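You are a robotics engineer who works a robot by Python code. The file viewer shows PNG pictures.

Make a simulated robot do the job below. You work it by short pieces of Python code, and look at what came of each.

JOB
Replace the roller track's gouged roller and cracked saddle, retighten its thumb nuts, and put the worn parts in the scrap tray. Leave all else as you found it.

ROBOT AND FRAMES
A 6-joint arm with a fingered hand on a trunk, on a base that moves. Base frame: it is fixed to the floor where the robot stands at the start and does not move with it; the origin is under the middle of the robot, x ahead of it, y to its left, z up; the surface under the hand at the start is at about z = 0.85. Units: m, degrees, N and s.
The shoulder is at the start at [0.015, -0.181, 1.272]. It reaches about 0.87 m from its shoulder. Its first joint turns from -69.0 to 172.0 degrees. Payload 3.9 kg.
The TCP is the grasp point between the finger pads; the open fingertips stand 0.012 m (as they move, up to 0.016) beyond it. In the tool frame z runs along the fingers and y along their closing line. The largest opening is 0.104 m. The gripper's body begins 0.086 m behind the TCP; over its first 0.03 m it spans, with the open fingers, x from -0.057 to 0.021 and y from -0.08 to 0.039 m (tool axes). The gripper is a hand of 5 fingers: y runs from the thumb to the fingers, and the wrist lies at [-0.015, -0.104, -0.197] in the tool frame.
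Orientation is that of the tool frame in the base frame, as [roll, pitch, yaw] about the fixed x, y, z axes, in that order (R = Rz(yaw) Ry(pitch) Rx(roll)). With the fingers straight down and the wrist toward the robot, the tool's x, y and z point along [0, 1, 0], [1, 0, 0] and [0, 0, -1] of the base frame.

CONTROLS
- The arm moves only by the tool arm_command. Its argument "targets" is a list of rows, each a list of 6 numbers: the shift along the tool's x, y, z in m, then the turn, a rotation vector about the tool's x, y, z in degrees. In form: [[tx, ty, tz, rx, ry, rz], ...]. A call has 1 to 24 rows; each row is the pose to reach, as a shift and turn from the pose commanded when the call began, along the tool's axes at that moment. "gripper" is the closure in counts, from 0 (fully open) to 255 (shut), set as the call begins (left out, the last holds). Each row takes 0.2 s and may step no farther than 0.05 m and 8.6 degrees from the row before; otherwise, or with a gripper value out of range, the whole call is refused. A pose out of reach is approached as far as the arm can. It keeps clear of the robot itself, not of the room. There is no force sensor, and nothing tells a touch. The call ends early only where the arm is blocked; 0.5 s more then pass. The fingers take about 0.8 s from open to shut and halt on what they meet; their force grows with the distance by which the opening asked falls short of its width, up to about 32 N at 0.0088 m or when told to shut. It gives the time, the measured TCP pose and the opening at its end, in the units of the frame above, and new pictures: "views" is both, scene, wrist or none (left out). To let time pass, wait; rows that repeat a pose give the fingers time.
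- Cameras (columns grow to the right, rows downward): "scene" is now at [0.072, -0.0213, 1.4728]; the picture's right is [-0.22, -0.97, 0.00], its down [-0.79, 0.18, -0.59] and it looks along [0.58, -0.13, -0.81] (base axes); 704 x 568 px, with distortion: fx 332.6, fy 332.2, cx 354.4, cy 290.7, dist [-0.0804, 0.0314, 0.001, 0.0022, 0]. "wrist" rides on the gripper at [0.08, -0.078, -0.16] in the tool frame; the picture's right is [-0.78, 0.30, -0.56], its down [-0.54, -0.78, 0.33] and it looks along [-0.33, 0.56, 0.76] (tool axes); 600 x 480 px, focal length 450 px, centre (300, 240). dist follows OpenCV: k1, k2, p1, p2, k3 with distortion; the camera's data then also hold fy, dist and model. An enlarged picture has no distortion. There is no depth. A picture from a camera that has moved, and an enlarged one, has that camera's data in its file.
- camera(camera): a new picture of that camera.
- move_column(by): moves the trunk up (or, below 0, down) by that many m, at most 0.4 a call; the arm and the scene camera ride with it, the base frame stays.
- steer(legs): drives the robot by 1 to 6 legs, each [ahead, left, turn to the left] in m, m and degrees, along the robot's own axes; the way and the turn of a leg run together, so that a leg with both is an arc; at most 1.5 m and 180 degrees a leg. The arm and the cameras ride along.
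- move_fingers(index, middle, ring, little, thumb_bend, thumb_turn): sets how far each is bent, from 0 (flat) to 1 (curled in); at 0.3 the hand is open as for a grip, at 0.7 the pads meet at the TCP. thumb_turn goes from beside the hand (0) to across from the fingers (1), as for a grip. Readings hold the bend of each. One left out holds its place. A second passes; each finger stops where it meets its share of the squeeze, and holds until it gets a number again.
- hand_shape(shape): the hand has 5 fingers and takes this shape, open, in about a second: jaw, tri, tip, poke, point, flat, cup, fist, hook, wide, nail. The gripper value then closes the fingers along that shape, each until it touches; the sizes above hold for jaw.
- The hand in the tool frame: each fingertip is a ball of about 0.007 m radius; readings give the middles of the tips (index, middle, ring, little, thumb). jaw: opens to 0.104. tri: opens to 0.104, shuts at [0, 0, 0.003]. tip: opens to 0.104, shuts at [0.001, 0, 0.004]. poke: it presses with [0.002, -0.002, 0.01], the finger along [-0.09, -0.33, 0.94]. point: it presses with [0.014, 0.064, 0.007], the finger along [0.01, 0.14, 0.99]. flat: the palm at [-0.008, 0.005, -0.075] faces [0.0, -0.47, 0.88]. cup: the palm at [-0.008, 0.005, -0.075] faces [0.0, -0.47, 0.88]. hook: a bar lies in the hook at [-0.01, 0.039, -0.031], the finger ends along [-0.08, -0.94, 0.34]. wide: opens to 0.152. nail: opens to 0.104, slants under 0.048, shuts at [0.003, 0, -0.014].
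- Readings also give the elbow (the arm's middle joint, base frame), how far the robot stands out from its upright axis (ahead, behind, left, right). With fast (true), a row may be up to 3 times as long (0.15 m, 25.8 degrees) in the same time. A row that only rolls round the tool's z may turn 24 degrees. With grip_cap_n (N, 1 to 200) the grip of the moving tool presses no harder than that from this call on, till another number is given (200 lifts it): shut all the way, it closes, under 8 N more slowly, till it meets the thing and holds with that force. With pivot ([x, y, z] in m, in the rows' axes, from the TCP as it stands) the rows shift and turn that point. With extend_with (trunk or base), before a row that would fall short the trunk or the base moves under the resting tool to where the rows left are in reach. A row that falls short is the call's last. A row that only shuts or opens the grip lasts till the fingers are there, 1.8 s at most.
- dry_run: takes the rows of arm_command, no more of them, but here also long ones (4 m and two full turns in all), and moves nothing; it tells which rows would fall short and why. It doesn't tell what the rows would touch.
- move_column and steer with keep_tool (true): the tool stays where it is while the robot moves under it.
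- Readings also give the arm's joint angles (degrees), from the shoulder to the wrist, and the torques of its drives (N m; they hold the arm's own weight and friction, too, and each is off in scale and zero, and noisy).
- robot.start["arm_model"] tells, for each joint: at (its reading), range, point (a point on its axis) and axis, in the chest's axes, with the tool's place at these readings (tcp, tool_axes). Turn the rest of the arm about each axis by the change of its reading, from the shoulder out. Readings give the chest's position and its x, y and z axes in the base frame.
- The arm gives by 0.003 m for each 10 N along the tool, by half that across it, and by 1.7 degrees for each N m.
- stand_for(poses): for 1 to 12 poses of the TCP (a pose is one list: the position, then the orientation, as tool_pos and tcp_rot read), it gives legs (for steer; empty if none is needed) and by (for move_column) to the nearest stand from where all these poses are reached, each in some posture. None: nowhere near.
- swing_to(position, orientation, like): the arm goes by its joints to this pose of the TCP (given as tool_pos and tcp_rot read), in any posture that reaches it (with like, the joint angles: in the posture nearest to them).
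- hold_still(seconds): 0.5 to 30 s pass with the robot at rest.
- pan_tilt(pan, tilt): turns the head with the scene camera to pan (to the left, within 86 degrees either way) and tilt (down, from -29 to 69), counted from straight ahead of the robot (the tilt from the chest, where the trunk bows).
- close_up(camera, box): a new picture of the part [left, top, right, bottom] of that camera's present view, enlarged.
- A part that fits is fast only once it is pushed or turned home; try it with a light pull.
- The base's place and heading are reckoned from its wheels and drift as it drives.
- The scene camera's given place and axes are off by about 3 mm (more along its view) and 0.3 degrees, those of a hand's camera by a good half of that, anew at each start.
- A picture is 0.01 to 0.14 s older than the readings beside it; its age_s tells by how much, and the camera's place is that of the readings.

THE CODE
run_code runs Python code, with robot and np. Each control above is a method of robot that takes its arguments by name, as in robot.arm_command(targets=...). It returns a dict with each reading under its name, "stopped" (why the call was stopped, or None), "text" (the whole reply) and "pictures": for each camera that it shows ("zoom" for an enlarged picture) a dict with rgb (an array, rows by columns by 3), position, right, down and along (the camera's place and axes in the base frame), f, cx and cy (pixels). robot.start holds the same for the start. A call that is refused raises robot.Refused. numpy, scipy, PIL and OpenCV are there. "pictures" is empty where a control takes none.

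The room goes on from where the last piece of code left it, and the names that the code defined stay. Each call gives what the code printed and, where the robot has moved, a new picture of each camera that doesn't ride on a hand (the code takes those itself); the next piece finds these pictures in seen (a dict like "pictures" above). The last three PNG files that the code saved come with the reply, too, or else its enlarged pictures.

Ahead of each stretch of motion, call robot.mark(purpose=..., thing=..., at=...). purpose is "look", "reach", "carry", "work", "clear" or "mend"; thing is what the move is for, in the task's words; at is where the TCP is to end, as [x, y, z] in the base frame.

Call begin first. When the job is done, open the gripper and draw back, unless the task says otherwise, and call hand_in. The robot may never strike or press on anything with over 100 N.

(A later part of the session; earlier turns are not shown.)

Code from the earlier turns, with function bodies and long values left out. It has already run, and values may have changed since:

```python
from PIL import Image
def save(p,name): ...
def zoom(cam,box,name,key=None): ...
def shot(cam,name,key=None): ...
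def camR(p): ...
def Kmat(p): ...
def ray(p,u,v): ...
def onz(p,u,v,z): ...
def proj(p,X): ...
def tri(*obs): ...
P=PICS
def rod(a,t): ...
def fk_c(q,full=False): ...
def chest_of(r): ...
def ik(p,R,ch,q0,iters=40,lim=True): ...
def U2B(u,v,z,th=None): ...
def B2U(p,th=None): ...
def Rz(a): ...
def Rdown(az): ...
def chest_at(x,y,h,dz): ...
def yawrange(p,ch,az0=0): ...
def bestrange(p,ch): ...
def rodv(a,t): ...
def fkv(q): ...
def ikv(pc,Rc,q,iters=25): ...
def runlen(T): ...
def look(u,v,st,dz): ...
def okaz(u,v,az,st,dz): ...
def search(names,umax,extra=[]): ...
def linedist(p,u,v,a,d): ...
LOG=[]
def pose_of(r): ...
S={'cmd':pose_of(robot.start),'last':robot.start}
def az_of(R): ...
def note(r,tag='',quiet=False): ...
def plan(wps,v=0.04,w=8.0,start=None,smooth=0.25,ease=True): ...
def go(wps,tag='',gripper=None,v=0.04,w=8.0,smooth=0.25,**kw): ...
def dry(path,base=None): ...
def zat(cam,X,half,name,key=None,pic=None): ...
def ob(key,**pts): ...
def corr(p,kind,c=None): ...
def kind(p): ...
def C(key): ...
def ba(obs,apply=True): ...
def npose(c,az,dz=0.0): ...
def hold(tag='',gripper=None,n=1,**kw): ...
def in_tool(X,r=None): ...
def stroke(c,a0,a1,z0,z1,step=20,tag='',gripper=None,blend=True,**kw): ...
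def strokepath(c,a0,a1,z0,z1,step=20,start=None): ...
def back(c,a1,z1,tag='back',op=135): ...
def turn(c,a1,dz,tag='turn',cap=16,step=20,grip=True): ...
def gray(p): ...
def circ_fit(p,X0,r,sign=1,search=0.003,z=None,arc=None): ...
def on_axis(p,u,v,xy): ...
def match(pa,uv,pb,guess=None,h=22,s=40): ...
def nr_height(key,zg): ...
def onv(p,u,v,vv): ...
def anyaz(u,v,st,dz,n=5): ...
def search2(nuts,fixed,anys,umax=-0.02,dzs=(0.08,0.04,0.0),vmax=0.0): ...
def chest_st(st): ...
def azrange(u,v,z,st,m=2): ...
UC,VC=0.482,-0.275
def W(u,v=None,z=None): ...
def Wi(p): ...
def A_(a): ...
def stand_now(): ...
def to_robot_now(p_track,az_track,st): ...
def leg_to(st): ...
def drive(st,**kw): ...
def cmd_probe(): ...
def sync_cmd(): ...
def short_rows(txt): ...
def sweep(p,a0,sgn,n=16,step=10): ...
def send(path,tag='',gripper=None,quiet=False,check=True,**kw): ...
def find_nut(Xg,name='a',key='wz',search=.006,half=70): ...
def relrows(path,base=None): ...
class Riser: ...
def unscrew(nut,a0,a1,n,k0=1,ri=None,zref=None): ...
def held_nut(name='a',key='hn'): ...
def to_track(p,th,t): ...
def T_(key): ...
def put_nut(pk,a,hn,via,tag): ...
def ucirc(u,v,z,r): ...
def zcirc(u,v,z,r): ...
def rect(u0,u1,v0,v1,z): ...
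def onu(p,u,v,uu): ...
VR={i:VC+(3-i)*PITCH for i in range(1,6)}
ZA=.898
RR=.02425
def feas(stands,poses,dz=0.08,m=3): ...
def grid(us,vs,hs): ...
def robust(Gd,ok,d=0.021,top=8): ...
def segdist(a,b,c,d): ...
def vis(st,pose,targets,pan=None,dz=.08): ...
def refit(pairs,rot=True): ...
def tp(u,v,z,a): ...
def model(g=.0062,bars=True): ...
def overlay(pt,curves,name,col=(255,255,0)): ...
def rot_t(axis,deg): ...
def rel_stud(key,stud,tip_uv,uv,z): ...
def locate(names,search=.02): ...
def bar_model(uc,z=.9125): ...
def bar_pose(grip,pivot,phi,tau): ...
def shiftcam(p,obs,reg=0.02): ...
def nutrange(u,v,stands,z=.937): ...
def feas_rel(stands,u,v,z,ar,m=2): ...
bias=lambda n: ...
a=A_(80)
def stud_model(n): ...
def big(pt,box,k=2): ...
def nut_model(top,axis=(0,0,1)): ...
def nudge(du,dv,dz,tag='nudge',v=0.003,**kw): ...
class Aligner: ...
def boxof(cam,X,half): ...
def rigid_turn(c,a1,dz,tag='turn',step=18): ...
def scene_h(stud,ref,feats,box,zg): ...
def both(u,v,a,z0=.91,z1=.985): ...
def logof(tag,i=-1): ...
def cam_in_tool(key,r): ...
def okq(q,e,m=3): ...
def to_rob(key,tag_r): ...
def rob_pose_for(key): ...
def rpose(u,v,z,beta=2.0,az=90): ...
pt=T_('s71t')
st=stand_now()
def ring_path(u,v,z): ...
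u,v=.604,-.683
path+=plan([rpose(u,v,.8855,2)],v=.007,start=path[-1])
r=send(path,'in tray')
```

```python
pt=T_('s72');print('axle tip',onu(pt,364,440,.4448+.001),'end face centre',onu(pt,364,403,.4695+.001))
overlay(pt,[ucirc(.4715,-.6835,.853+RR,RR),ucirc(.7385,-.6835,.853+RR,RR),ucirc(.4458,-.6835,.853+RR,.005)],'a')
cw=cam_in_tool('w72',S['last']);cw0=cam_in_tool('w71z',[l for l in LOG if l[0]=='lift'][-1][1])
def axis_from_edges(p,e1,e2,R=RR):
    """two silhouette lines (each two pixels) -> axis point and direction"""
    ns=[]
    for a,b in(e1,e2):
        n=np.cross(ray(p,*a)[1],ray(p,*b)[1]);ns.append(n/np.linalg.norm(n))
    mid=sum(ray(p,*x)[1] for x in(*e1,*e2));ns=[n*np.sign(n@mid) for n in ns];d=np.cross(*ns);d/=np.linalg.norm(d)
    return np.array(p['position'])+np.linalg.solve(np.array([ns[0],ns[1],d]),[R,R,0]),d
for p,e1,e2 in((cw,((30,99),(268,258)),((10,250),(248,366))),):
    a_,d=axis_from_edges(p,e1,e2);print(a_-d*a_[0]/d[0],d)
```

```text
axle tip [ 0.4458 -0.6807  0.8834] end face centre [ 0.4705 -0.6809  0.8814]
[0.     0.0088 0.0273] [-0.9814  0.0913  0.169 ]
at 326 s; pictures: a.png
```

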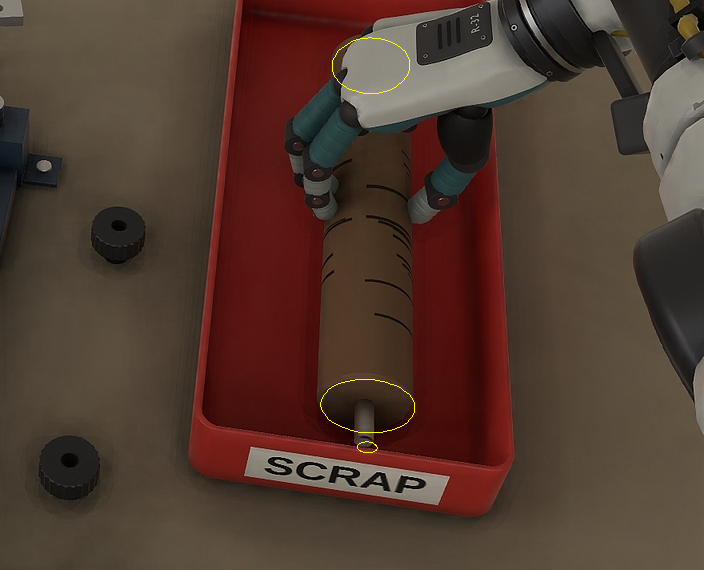

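```python
robot.mark(purpose='clear',thing='gouged roller',at=W(.58,-.62,.975).tolist())
r=send(plan([rpose(u,v,.8915,2)],v=.003),'ease')
path=[S['cmd']]+plan([rpose(u,v,.945,2),rpose(.585,-.62,.972,2)],v=.025)
r=send(path,'up',gripper=112)
robot.mark(purpose='reach',thing='roller over the cracked saddle',at=W(UC,VR[4],.906).tolist())
r=go([rpose(.50,-.40,.972,3),rpose(UC,VR[4],.958,3),rpose(UC,VR[4],.938,3)],'above r4',gripper=138);print(Wi(r['tool_pos']),r['fingertips'])
zat('scene',W(UC,VR[4],.945),32,'a','s73');zoom('wrist',[0,40,420,376],'b','w73z');zat('scene',W(.6,-.67,.88),75,'c','s73t')
def roller_lines(i,z=ZA,pt=None):
    out=[]
    for u_ in(.349,.615):
        c=np.array([u_,VR[i],z]);d=c-pt['position'];d[0]=0;L=np.linalg.norm(d);d/=L;n=np.array([0,-d[2],d[1]]);s_=RR/L
        out.append([c+RR*(sg*np.sqrt(1-s_*s_)*n-s_*d) for sg in(-1,1)])
    return [np.array([out[0][k],out[1][k]]) for k in(0,1)]+[ucirc(.3487,VR[i],z,RR)]
for k,nm in(('s73','a'),('w73z','b')):
    pt=T_(k);overlay(pt,sum([roller_lines(i,pt=pt) for i in(3,4,5)],[]),nm)
```

```text
ease t327.0 p [ 0.8188 -0.4121  0.8941] az111.5 err mm [1.7 2.9 2.6] deg [ 0.45 -0.04  0.16] w 0.0352 tq [9.13, 12.78, -0.37, 3.85, -0.23, 0.33, 0.03] 
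up t329.4 p [ 0.7756 -0.3636  0.9696] az111.4 err mm [-0.8 -0.4 -2.4] deg [ 0.13 -0.06  0.06] w 0.0594 tq [10.69, 13.78, -0.51, 4.08, -0.05, 0.32, 0.05] 
above r4 t331.8 p [ 0.5774 -0.1369  0.9388] az111.4 err mm [-0.6  1.6  0.8] deg [0.37 0.15 0.06] w 0.0473 tq [15.13, 2.89, -0.52, 7.15, -0.22, 0.68, 0.03] 
[ 0.482  -0.3368  0.9388] [[0.0078, 0.0305, 0.0036], [-0.0093, 0.0314, 0.004], [-0.025, -0.007, -0.0548], [-0.036, -0.0088, -0.0621], [-0.0002, -0.0314, 0.0032]]
at 332 s; pictures: scene, c.png, a.png, b.png
```

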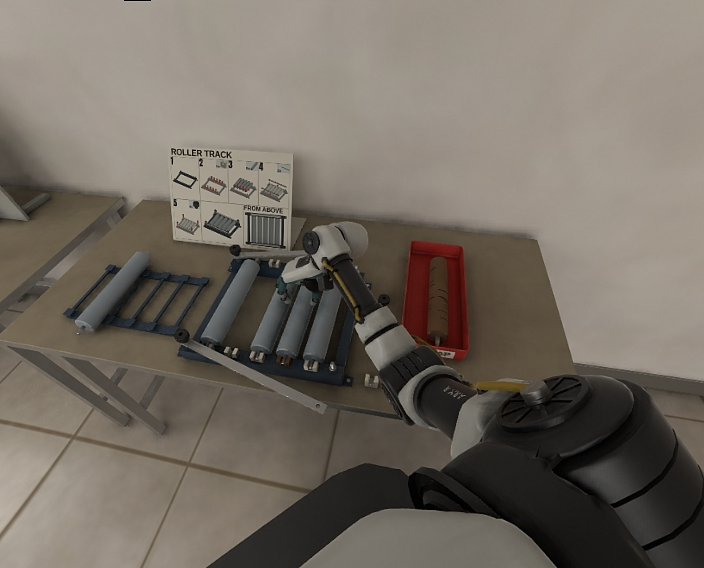

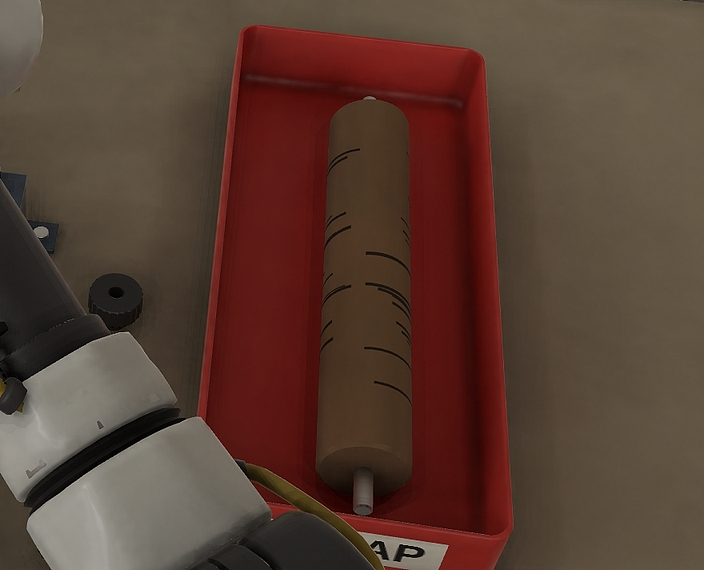

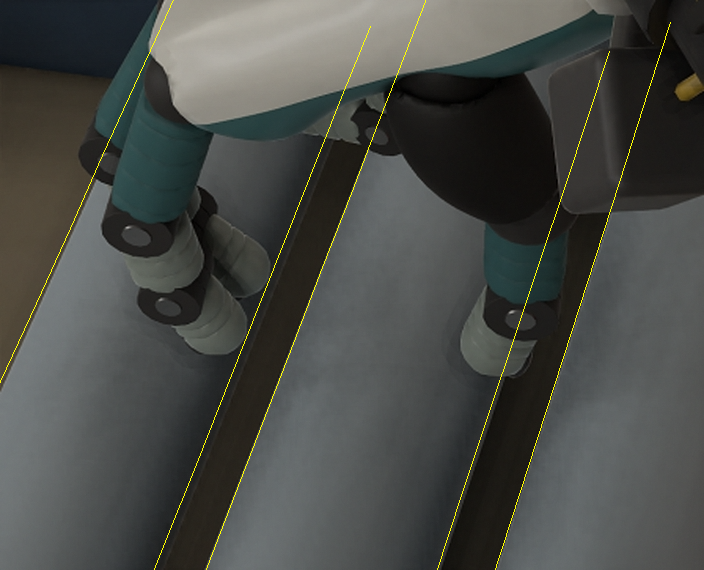

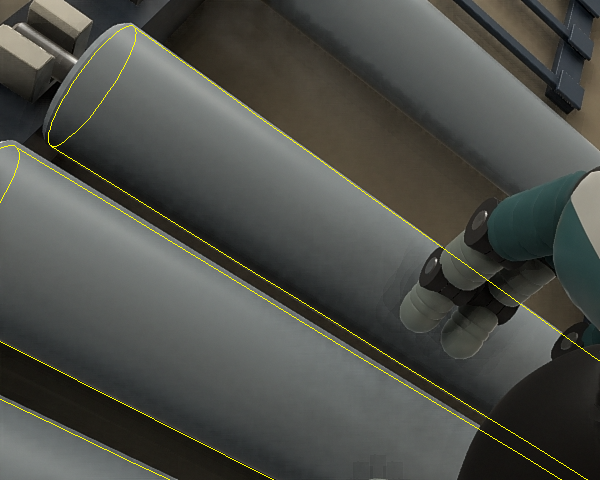

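```python
import inspect
ps=shot('scene','s0');pw=shot('wrist','w0')
z=zat('scene',W(.40,-.42,.88),110,'z0')
print(S['last']['text'][:1500])
print(S['cmd'][0],Wi(S['cmd'][0]))
```

```text
clock: 331.8
tool_pos: [0.5774, -0.1369, 0.9388]
tcp_rot: [176.6, 0.0, -158.6]
grip_width: 0.0473
shape: tri
bend: [0.52, 0.52, 0.95, 0.96, 0.53, 1.0]
fingertips: [[0.0078, 0.0305, 0.0036], [-0.0093, 0.0314, 0.004], [-0.025, -0.007, -0.0548], [-0.036, -0.0088, -0.0621], [-0.0002, -0.0314, 0.0032]]
joint angles: [28.9, 13.5, 0.0, 80.7, 41.2, -81.2, -44.6]
joint torques: [15.13, 2.89, -0.52, 7.15, -0.22, 0.68, 0.03]
elbow: [0.4415, -0.4867, 1.0838]
joints allow a turn about the tool's z of: [170.0, -50.0]
trunk travel left (down, up): [-0.453, 0.004]
robot x, y, heading: [0.1287, -0.5564, 66.2]
stands out: [0.624, 0.324, 0.284, 0.384]
chest position: [0.1194, -0.5852, 1.3496]
chest axes: [[0.4028, 0.9153, -0.0014], [-0.9153, 0.4028, 0.0028], [0.0031, 0.0001, 1.0]]
head pan, tilt: [-35.0, 48.0]
[ 0.578  -0.1385  0.938 ] [ 0.482  -0.3385  0.938 ]
at 332 s; pictures: s0.png, w0.png, z0.png
```

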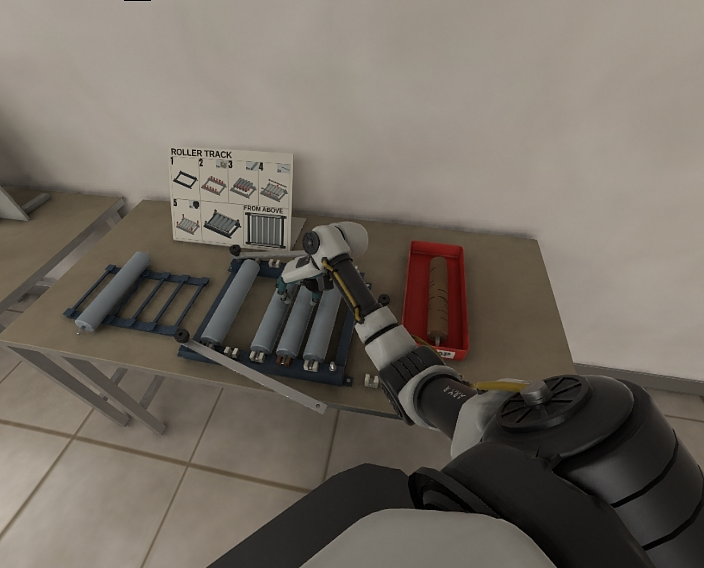

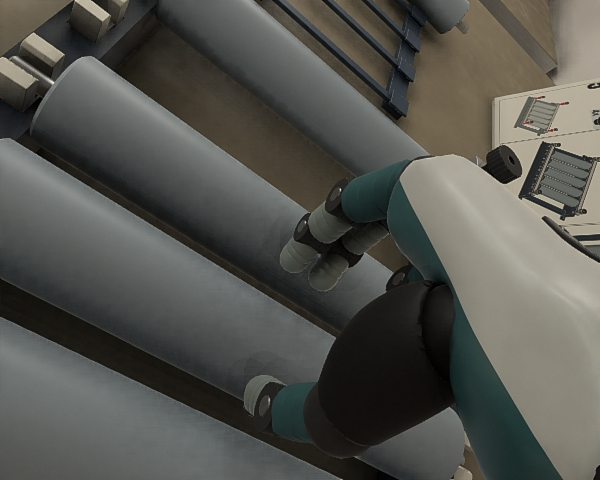

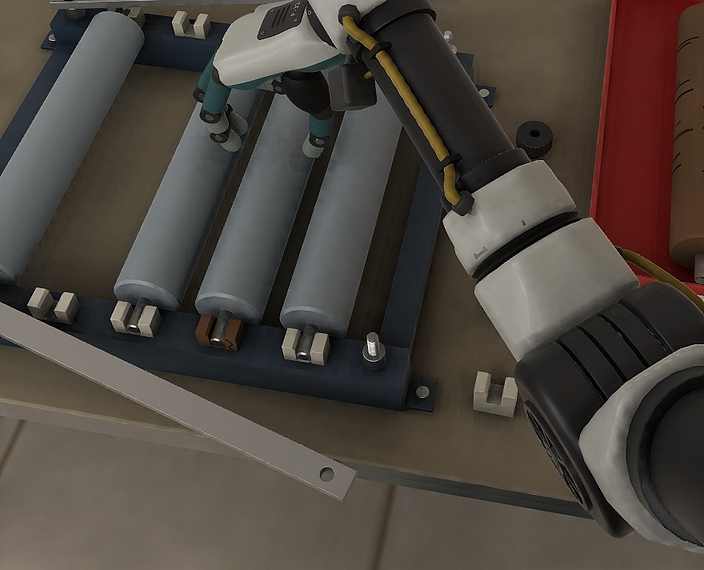

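```python
robot.mark(purpose='reach',thing='roller over the cracked saddle',at=list(W(UC,VR[4]-.001,.905)))
r=go([rpose(UC,VR[4]-.001,.905,2)],'down',gripper=140,v=0.012)
print(Wi(pose_of(r)[0]),r['grip_width'],r['joint torques'])
r=hold('close',gripper=255,grip_cap_n=14)
print(Wi(pose_of(r)[0]),r['grip_width'],r['joint torques'],r['fingertips'])
r=go([rpose(UC,VR[4]-.002,.898,4)],'seat',v=0.004)
print(Wi(pose_of(r)[0]),r['grip_width'],r['joint torques'],r['fingertips'])
pw=shot('wrist','w0');z=zat('scene',W(.44,VR[4],.9),80,'z0')
```

```text
down t333.1 p [ 0.5785 -0.1371  0.9086] az111.4 err mm [0.1 2.3 3.6] deg [1.   0.18 0.06] w 0.0468 tq [12.53, 2.78, -0.81, 5.47, -0.04, 0.02, 0.1] 
[ 0.4829 -0.3374  0.9086] 0.0468 [12.53, 2.78, -0.81, 5.47, -0.04, 0.02, 0.1]
close t333.9 p [ 0.5784 -0.1369  0.9082] az111.3 err mm [-0.   2.5  3.2] deg [ 0.82  0.1  -0.04] w 0.0428 tq [13.44, 1.63, -0.33, 4.96, -0.12, 0.17, -0.04] 
[ 0.4829 -0.3371  0.9082] 0.0428 [13.44, 1.63, -0.33, 4.96, -0.12, 0.17, -0.04] [[0.0087, 0.0286, 0.0036], [-0.0087, 0.0282, 0.0047], [-0.0249, -0.0071, -0.0562], [-0.0354, -0.0086, -0.0629], [-0.0004, -0.029, 0.0028]]
seat t334.9 p [ 0.5774 -0.1367  0.9078] az111.3 err mm [-1.4  3.7  9.8] deg [ 1.09 -0.33 -0.14] w 0.04 tq [7.13, 2.22, -0.45, 1.89, -0.33, -0.46, -0.15] 
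[ 0.4821 -0.3366  0.9078] 0.04 [7.13, 2.22, -0.45, 1.89, -0.33, -0.46, -0.15] [[0.0087, 0.0286, 0.0036], [-0.0078, 0.0284, 0.0045], [-0.0255, -0.0059, -0.0653], [-0.0363, -0.0062, -0.0703], [-0.0004, -0.029, 0.0028]]
at 335 s; pictures: scene, w0.png, z0.png
```

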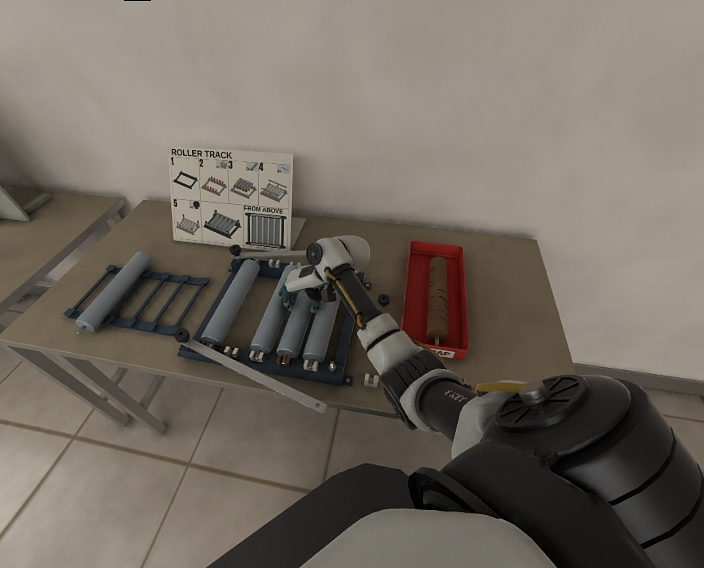

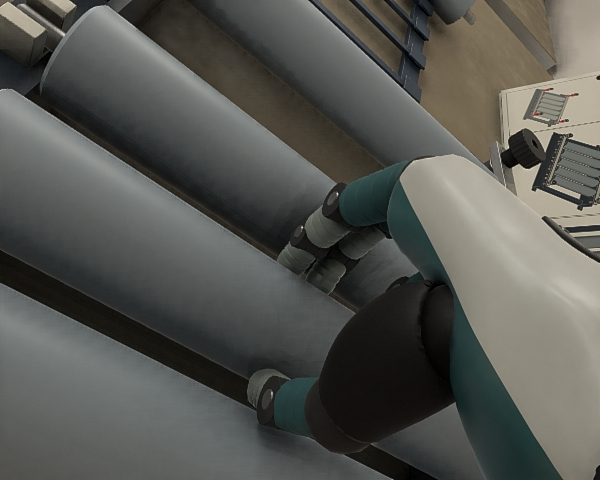

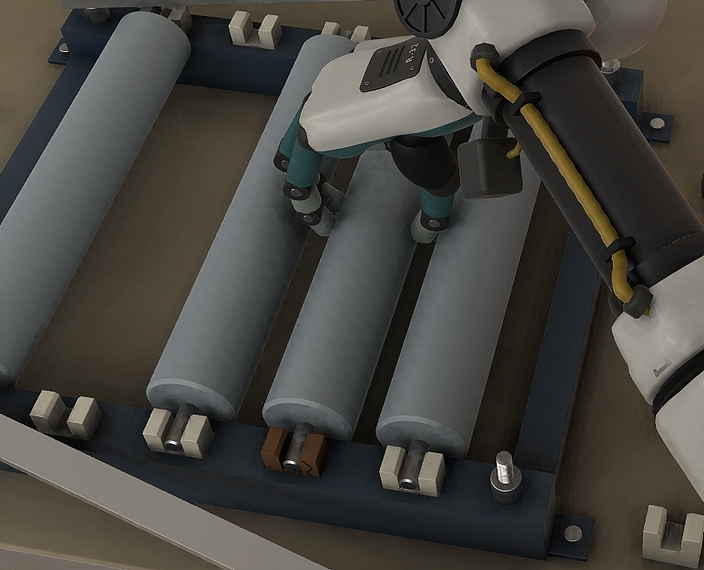

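```python
robot.mark(purpose='carry',thing='roller over the cracked saddle',at=list(W(UC,VR[2],.909)))
r=hold('firm',gripper=255,grip_cap_n=26)
print(Wi(pose_of(r)[0]),r['grip_width'],r['joint torques'],r['fingertips'])
r=go([rpose(UC,VR[4]-.001,.923,3)],'lift',v=0.008)
print(Wi(pose_of(r)[0]),r['grip_width'],r['joint torques'],r['fingertips'])
pw=shot('wrist','w0');z=zat('scene',W(.44,VR[4],.9),80,'z0')
```

```text
firm t335.5 p [ 0.5772 -0.1368  0.9078] az111.4 err mm [-1.6  3.6  9.8] deg [ 1.09 -0.32 -0.04] w 0.0388 tq [7.69, 2.0, -0.17, 1.37, -0.48, -0.53, -0.11] 
[ 0.4818 -0.3366  0.9078] 0.0388 [7.69, 2.0, -0.17, 1.37, -0.48, -0.53, -0.11] [[0.008, 0.0274, 0.0037], [-0.0083, 0.0278, 0.0036], [-0.0251, -0.0039, -0.0653], [-0.0369, -0.0047, -0.0698], [-0.0001, -0.0284, 0.0026]]
lift t336.9 p [ 0.5773 -0.1394  0.9224] az111.4 err mm [-1.1  0.  -0.6] deg [0.21 0.3  0.06] w 0.0371 tq [17.57, 4.07, -0.31, 7.57, 0.08, 0.79, 0.15] 
[ 0.481  -0.3391  0.9224] 0.0371 [17.57, 4.07, -0.31, 7.57, 0.08, 0.79, 0.15] [[0.008, 0.0274, 0.0037], [-0.0083, 0.0278, 0.0036], [-0.0251, -0.0039, -0.0653], [-0.0369, -0.0047, -0.0698], [-0.0001, -0.0284, 0.0026]]
at 337 s; pictures: scene, w0.png, z0.png
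```

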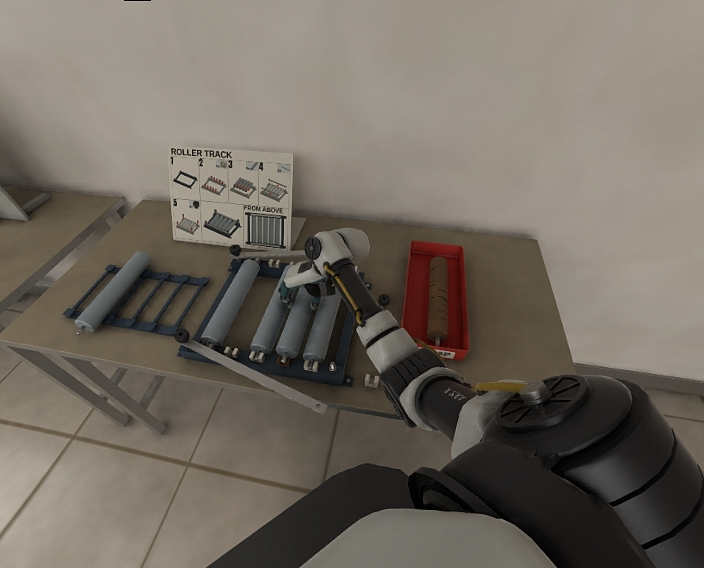

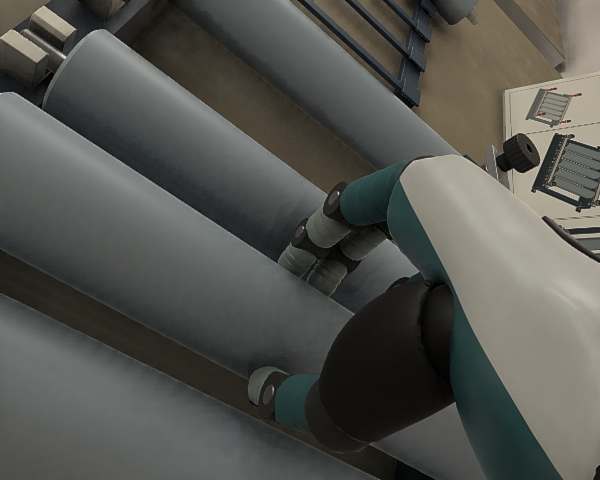

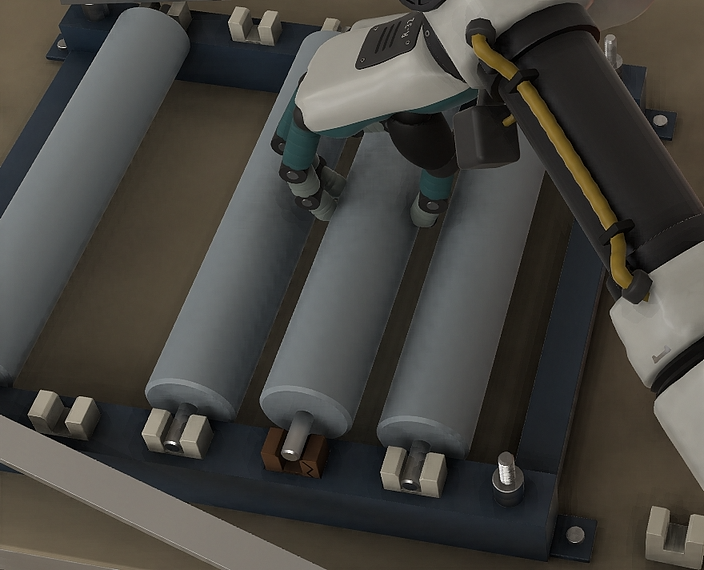

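```python
r=go([rpose(UC,VR[4]-.001,.975,3),rpose(UC,VR[2]-.001,.975,3),rpose(UC,VR[2]-.001,.928,3)],'carry',v=0.022,smooth=0.2)
print(Wi(pose_of(r)[0]),r['grip_width'],r['joint torques'],r['fingertips'])
pw=shot('wrist','w0');z=zat('scene',W(.335,VR[2],.905),30,'z0');z=zat('scene',W(.63,VR[2],.905),30,'z1')
```

```text
carry t339.6 p [ 0.5312 -0.0207  0.9297] az111.3 err mm [-1.   0.4  1.7] deg [ 0.21  0.3  -0.04] w 0.0361 tq [21.11, -0.17, -0.1, 8.27, 0.04, 0.82, 0.04] 
[ 0.4812 -0.2117  0.9297] 0.0361 [21.11, -0.17, -0.1, 8.27, 0.04, 0.82, 0.04] [[0.0095, 0.0273, 0.0037], [-0.0079, 0.0267, 0.0045], [-0.0251, -0.0039, -0.0653], [-0.0369, -0.0047, -0.0698], [0.0006, -0.0264, 0.0035]]
at 340 s; pictures: scene, w0.png, z0.png, z1.png
```

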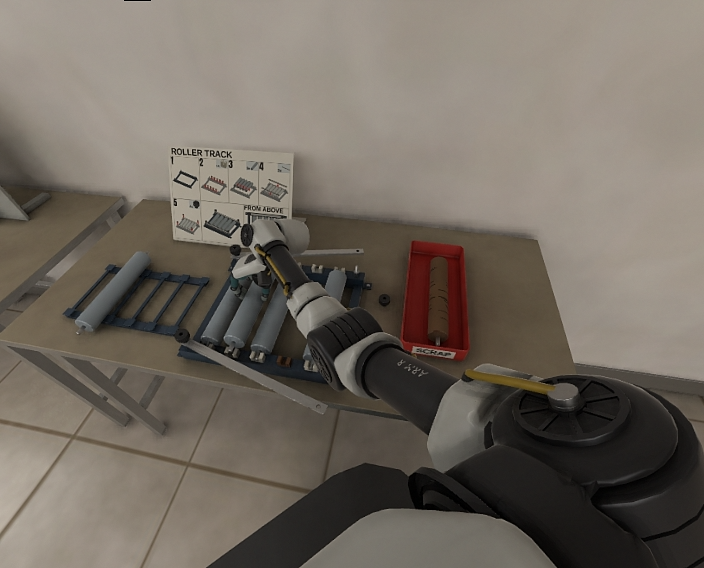

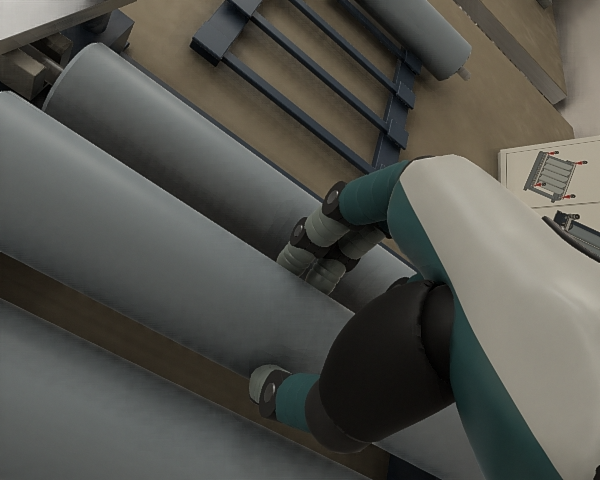

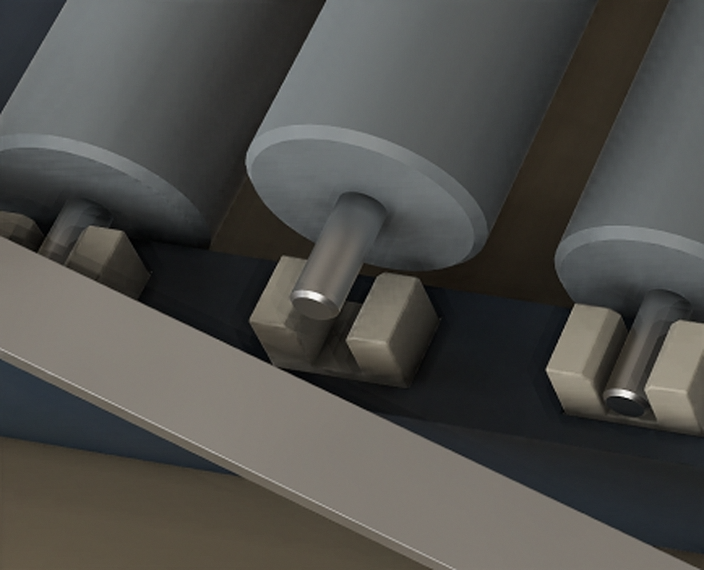

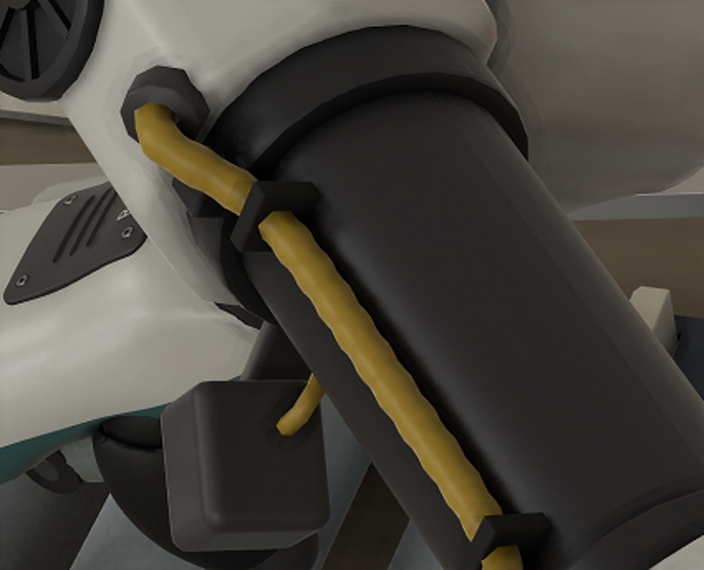

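```python
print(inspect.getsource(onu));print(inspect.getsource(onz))
pt=T_('z0')
a=onu(pt,(625,402),.3225);print('roller3 tip',a)
for u_ in (.3215,.3225,.3235):print('held tip',onu(pt,(316,304),u_))
print('held base',onu(pt,(362,214),.347))
# saddle 2 top corners
for px in [(249,320),(283,257),(305,259),(348,342),(391,345),(421,277),(381,272),(547,371),(585,374),(646,386)]:print(px,onz(pt,px,.9065))
overlay(pt,[ucirc(.3487,VR[2]+.0005,.9185,RR),ucirc(.3225,VR[2]+.0005,.9185,.005),ucirc(.3487,VR[3],ZA,RR),ucirc(.3225,VR[3],ZA,.005)],'o0')
```

```text
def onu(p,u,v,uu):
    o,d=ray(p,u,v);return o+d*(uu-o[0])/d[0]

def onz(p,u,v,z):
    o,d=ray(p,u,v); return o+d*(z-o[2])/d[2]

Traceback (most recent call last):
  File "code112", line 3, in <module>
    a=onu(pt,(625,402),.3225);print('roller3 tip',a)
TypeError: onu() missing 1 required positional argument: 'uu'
at 340 s; pictures: none, as the robot has not moved
```

```python
pt=T_('z0')
a=onu(pt,625,402,.3225);print('roller3 tip',a)
for u_ in (.3215,.3225,.3235):print('held tip',onu(pt,316,304,u_))
print('held base',onu(pt,362,214,.347))
for px in [(249,320),(283,257),(305,259),(348,342),(391,345),(421,277),(381,272),(547,371),(585,374),(646,386)]:print(px,onz(pt,*px,.9065))
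overlay(pt,[ucirc(.3487,VR[2]+.0005,.9185,RR),ucirc(.3225,VR[2]+.0005,.9185,.005),ucirc(.3487,VR[3],ZA,RR),ucirc(.3225,VR[3],ZA,.005)],'o0')
```

```text
roller3 tip [ 0.3225 -0.275   0.8996]
held tip [ 0.3215 -0.2165  0.9214]
held tip [ 0.3225 -0.2155  0.9195]
held tip [ 0.3235 -0.2145  0.9176]
held base [ 0.347  -0.2126  0.9137]
(249, 320) [ 0.3235 -0.1968  0.9065]
(283, 257) [ 0.3385 -0.1972  0.9065]
(305, 259) [ 0.3389 -0.2018  0.9065]
(348, 342) [ 0.3222 -0.2185  0.9065]
(391, 345) [ 0.3231 -0.2272  0.9065]
(421, 277) [ 0.339  -0.2267  0.9065]
(381, 272) [ 0.3387 -0.2183  0.9065]
(547, 371) [ 0.3229 -0.2601  0.9065]
(585, 374) [ 0.3236 -0.2678  0.9065]
(646, 386) [ 0.3231 -0.2807  0.9065]
at 340 s; pictures: o0.png
```

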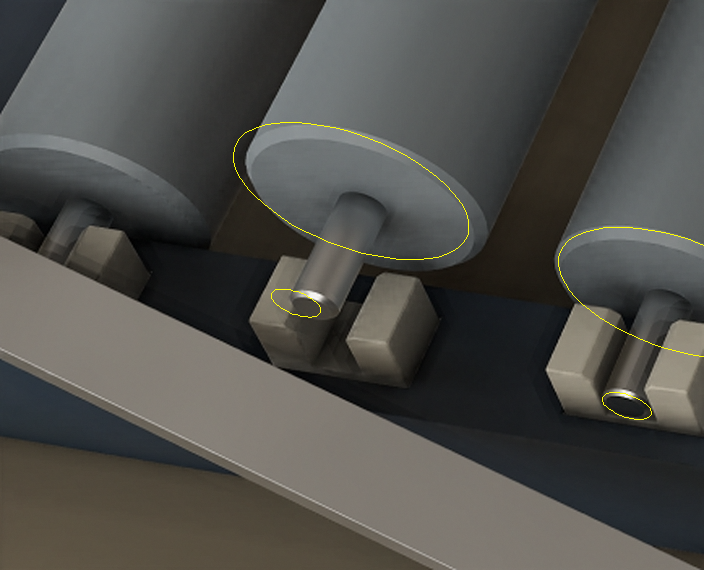

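```python
from scipy.optimize import least_squares
from scipy.ndimage import map_coordinates,gaussian_filter
def rax(x):
    # x: v at UC, z at UC, dv/du, dz/du
    c=np.array([UC,x[0],x[1]]);d=np.array([1,x[2],x[3]]);return c,d/np.linalg.norm(d)
def sil(pt,x,us,sg):
    c,d=rax(x);P=c+np.outer(np.asarray(us)-UC,d);w=c-pt['position'];w=w-d*(w@d);L=np.linalg.norm(w);w/=L;n=np.cross(d,w);s_=RR/L
    return P+RR*(sg*np.sqrt(1-s_*s_)*n-s_*w)
def edgepts(pt,x,us,sg,h):
    g=gaussian_filter(pt['rgb'].astype(float),(.8,.8,0));a=np.atleast_2d(proj(pt,sil(pt,x,us,sg)));t=a[-1]-a[0];t/=np.linalg.norm(t);n=np.array([-t[1],t[0]]);out=[]
    ss=np.arange(-h,h+.01,.25)
    for q in a:
        if not(3<q[0]<g.shape[1]-3 and 3<q[1]<g.shape[0]-3):continue
        pr=np.mean([[map_coordinates(g[...,k],[q[1]+ss*n[1]+j*t[1],q[0]+ss*n[0]+j*t[0]],order=1,mode='nearest') for k in range(3)] for j in(-2,-1,0,1,2)],0)
        gr=np.linalg.norm(np.gradient(np.log(pr+8),axis=1),axis=0);i=gr.argmax()
        if 0<i<len(ss)-1:out.append(q+ss[i]*n)
    return np.array(out)
def rfit(obs,x0,prior=None):
    def res(x):
        c,d=rax(x);o=[]
        for pt,E in obs:
            for q in E:
                p0,r_=ray(pt,*q);n=np.cross(r_,d);o.append((abs((c-p0)@n)/np.linalg.norm(n)-RR)*1e3)
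        return np.array(o)
    s=least_squares(res,x0,loss='soft_l1',f_scale=.3,x_scale=[1e-3,1e-3,1e-2,1e-2]);return s.x,res(s.x)
def ends(x):
    c,d=rax(x);return [np.round(c+d*k,4) for k in(-.1515,.1515)]
ptw=T_('w0');zs=zat('scene',W(.41,VR[2],.92),60,'z2');pts=T_('z2')
x=np.array([VR[2]-.001,.9185,0,0.])
for h in(12,5):
    obs=[(ptw,edgepts(ptw,x,np.linspace(.37,.465,14),1,h)),(ptw,edgepts(ptw,x,np.linspace(.39,.465,14),-1,h)),(pts,edgepts(pts,x,np.linspace(.355,.45,14),1,h)),(pts,edgepts(pts,x,np.linspace(.355,.45,14),-1,h))]
    x,e=rfit(obs,x);print(x,np.abs(e).mean(),ends(x))
print(e.round(1))
overlay(ptw,[sil(ptw,x,[.35,.6],s_) for s_ in(-1,1)],'o0');overlay(pts,[sil(pts,x,[.35,.6],s_) for s_ in(-1,1)],'o1')
```

```text
[-0.2136  0.9199  0.059  -0.0878] 0.4483971331461643 [array([ 0.3313, -0.2225,  0.9331]), array([ 0.6327, -0.2047,  0.9067])]
[-0.2137  0.9201  0.058  -0.0866] 0.46044759473441194 [array([ 0.3313, -0.2225,  0.9331]), array([ 0.6327, -0.205 ,  0.907 ])]
[ 0.   0.1  0.1  0.1  0.1  0.2  0.1  0.2  0.2  0.2  0.2  0.2  0.2  0.  -1.3 -1.2 -1.  -0.9 -0.9 -0.7 -0.7 -0.4 -0.4 -0.2 -0.2 -0.1  0.1  0.2  0.2  0.2  0.2
  0.1  0.   0.  -0.1 -0.1 -0.1 -0.1 -0.2 -0.2 -0.3 -0.4  0.4  0.4  0.5  0.7  0.7  0.8  1.   1.   1.1  1.2  1.2  1.3  1.4  1.6]
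at 340 s; pictures: z2.png, o0.png, o1.png
```

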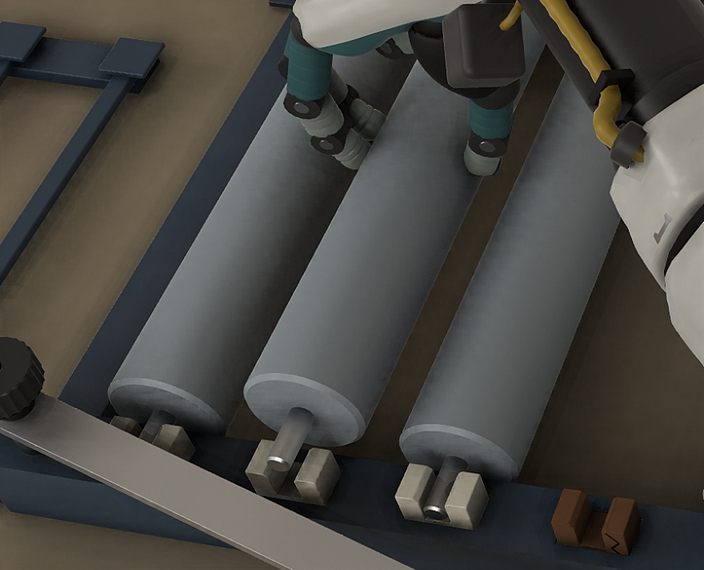

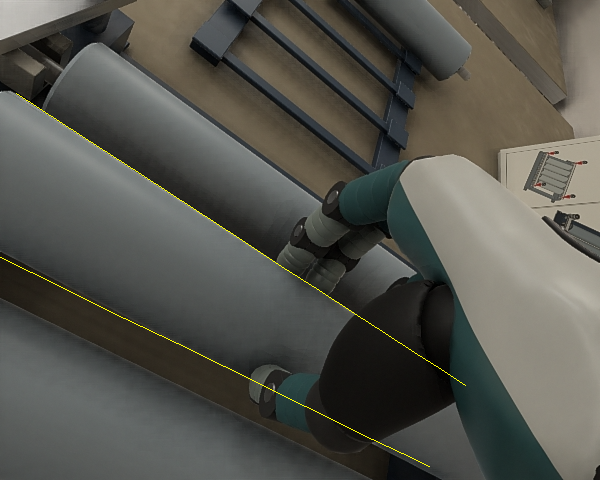

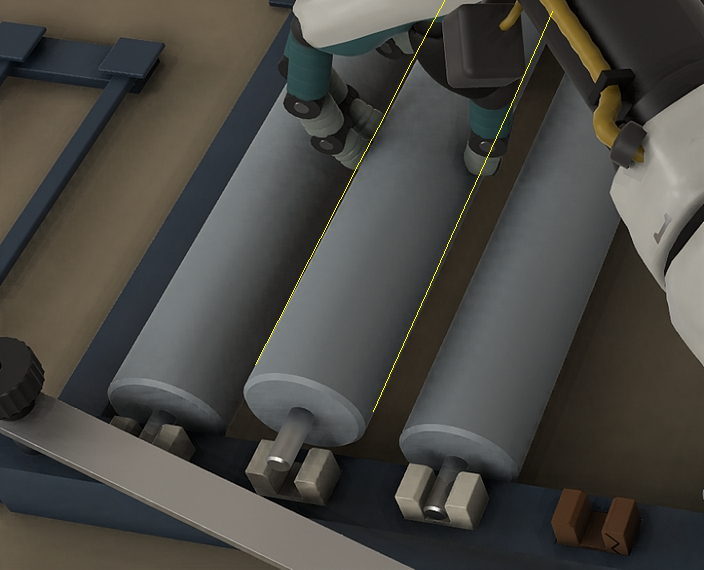

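```python
r=go([rpose(UC+.0005,VR[2]+.0016,.921,3),rpose(UC+.0005,VR[2]+.0016,.9065,3)],'lower',v=0.007)
print(Wi(pose_of(r)[0]),r['grip_width'],r['joint torques'],r['fingertips'])
pw=shot('wrist','w0');z=zat('scene',W(.335,VR[2],.905),30,'z0')
```

```text
lower t340.9 p [ 0.5308 -0.0181  0.9095] az111.3 err mm [-0.9  0.4  3. ] deg [ 0.43  0.27 -0.04] w 0.0361 tq [19.8, -0.59, -0.53, 6.98, -0.01, 0.53, -0.01] 
[ 0.4818 -0.2092  0.9095] 0.0361 [19.8, -0.59, -0.53, 6.98, -0.01, 0.53, -0.01] [[0.0095, 0.0273, 0.0037], [-0.0079, 0.0267, 0.0045], [-0.0251, -0.0039, -0.0653], [-0.0369, -0.0047, -0.0698], [0.0006, -0.0264, 0.0035]]
at 341 s; pictures: scene, w0.png, z0.png
```

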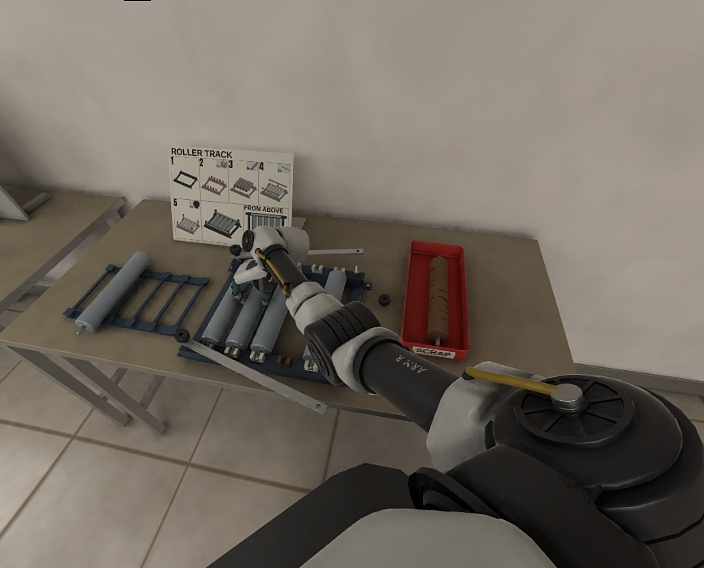

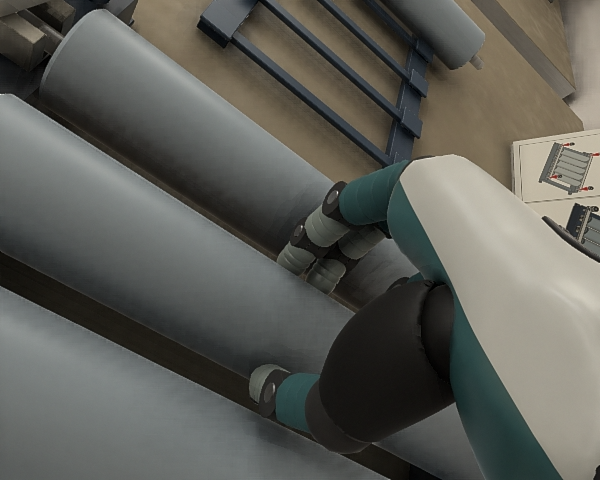

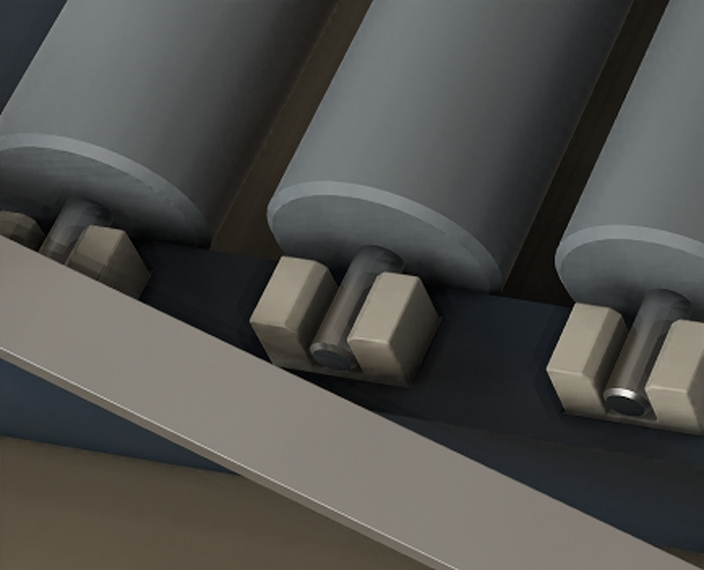

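```python
st=stand_now();print(st)
for nm,p in dict(sad=(.3305,VR[4],.902),sadhi=(.3305,VR[4],.96),spare=(.334,-.54,.876),sparehi=(.334,-.54,.95),tray=(.48,-.63,.875),trayhi=(.48,-.63,.95),tray2=(.6,-.628,.875)).items():print(nm,azrange(*p,st))
z=zat('scene',W(.33,VR[4],.9),22,'z0');z=zat('scene',W(.334,-.54,.865),22,'z1');z=zat('scene',W(.56,-.66,.87),70,'z2')
```

```text
(np.float64(-0.0886133656786248), np.float64(-0.5641996865990675), np.float64(44.857487760518104))
sad [(84, 144)]
sadhi [(84, 129)]
spare [(19, 159)]
sparehi [(19, 154)]
tray [(-80, 154)]
trayhi [(-55, 14), (104, 149)]
tray2 [(-90, 94)]
at 341 s; pictures: z0.png, z1.png, z2.png
```

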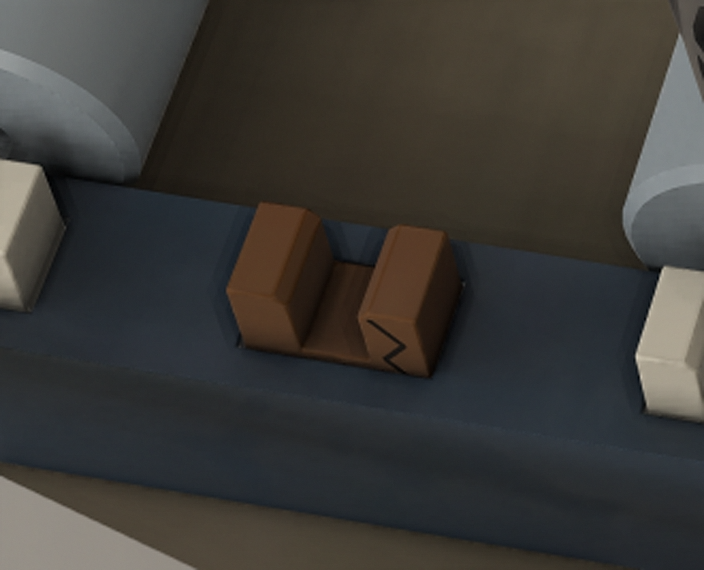

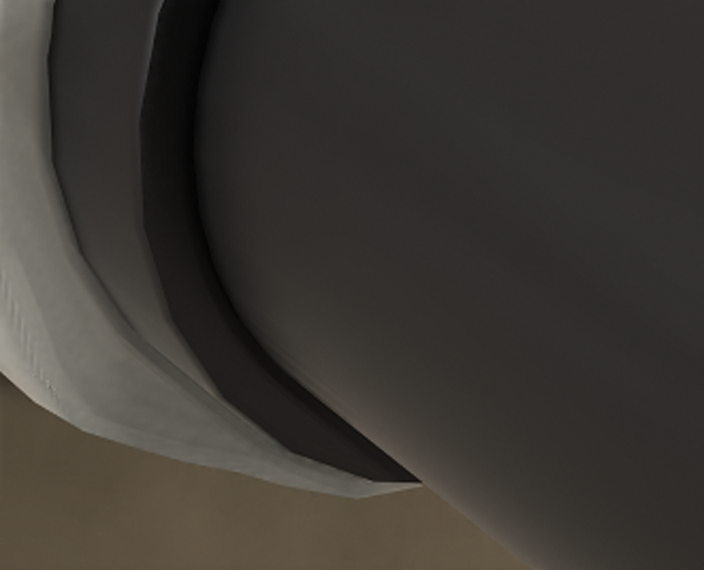

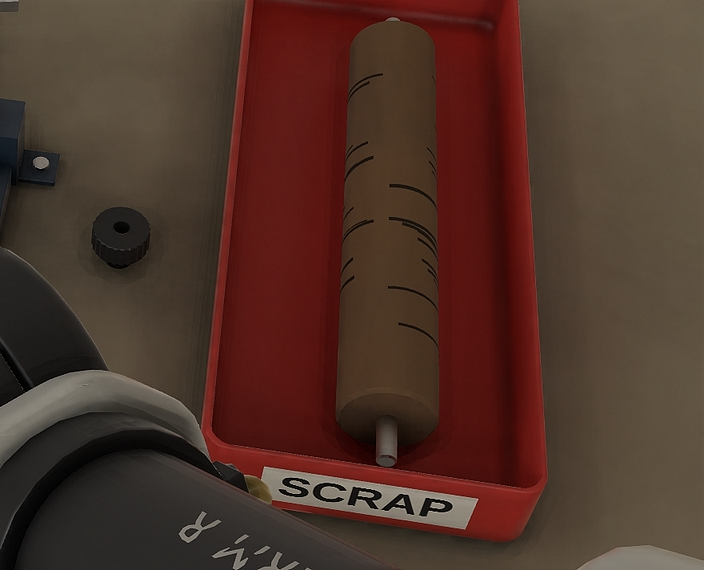

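```python
SU=.3305;SV=VR[4]
def trydry(wps,nm=''):
    t=dry(wps);print(nm,'->',t[:600].replace('\n',' | '))
a=[rpose(UC,VR[2],.95,2),tp(SU,SV,.95,90),tp(SU,SV,.902,90),tp(SU,SV,.945,90)]
trydry(a,'saddle')
b=a+[tp(.40,-.50,.955,60),tp(.50,-.625,.95,10),tp(.50,-.625,.885,10)]
trydry(b,'tray')
c=b+[tp(.50,-.625,.95,10),tp(.40,-.56,.95,55),tp(.334,-.54,.92,90),tp(.334,-.54,.875,90),tp(.334,-.54,.945,90),tp(SU,SV,.945,90),tp(SU,SV,.90,90)]
trydry(c,'spare')
```

```text
saddle -> every row is in reach | fingertips at the last pose, as now bent (base frame): [[0.418, -0.171, 0.941], [0.434, -0.165, 0.941], [0.461, -0.188, 1.01], [0.473, -0.185, 1.015], [0.446, -0.218, 0.942]]
tray -> every row is in reach | fingertips at the last pose, as now bent (base frame): [[0.717, -0.376, 0.879], [0.726, -0.391, 0.879], [0.708, -0.422, 0.948], [0.714, -0.433, 0.953], [0.676, -0.412, 0.88]]
spare -> every row is in reach | fingertips at the last pose, as now bent (base frame): [[0.418, -0.171, 0.896], [0.434, -0.165, 0.896], [0.461, -0.188, 0.965], [0.473, -0.185, 0.97], [0.446, -0.218, 0.897]]
at 341 s; pictures: scene
```

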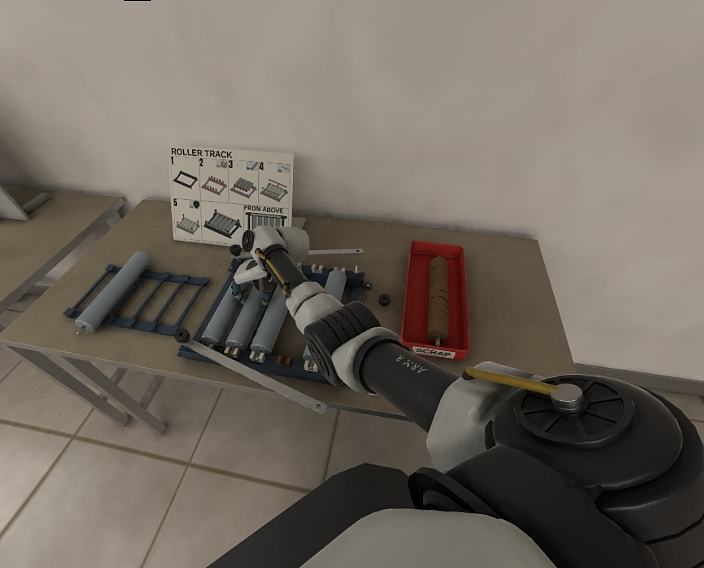

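```python
robot.mark(purpose='clear',thing='roller over the cracked saddle',at=list(W(UC,VR[2],.95)))
r=hold('open',gripper=138)
r=go([rpose(UC,VR[2]+.0005,.945,2)],'up',v=0.02)
robot.mark(purpose='reach',thing='cracked saddle',at=list(W(SU,SV,.9025)))
r=go([tp(UC-.03,VR[2]-.025,.955,90),tp(SU+.01,SV+.008,.952,90),tp(SU,SV,.925,90)],'over',gripper=145,v=0.03)
print(Wi(pose_of(r)[0]),r['grip_width'],r['fingertips'])
pw=shot('wrist','w0');z=zat('scene',W(SU,SV,.905),30,'z0');z=zat('wrist',W(SU,SV,.905),100,'z1')
```

```text
open t342.0 p [ 0.53   -0.0173  0.9078] az111.4 err mm [-1.7  1.2  1.3] deg [0.43 0.28 0.06] w 0.0486 tq [18.12, -0.51, -0.55, 6.25, 0.0, 0.48, 0.07] 
up t343.3 p [ 0.5314 -0.02    0.9467] az111.3 err mm [-0.2 -0.2  1.7] deg [ 0.47  0.18 -0.04] w 0.049 tq [20.06, 0.53, -0.25, 6.76, -0.06, 0.56, 0.03] 
over t346.2 p [ 0.4378 -0.1933  0.9247] az111.1 err mm [ 0.9  0.3 -0.3] deg [ 0.19  0.07 -0.24] w 0.0441 tq [11.64, -0.75, -0.34, 6.35, -0.1, 0.65, 0.04] 
[ 0.3314 -0.3385  0.9247] 0.0441 [[0.0074, 0.0308, 0.004], [-0.0087, 0.0296, 0.0037], [-0.0254, -0.007, -0.0564], [-0.0371, -0.0079, -0.0621], [0.0002, -0.0306, 0.0032]]
at 346 s; pictures: scene, w0.png, z0.png, z1.png
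```

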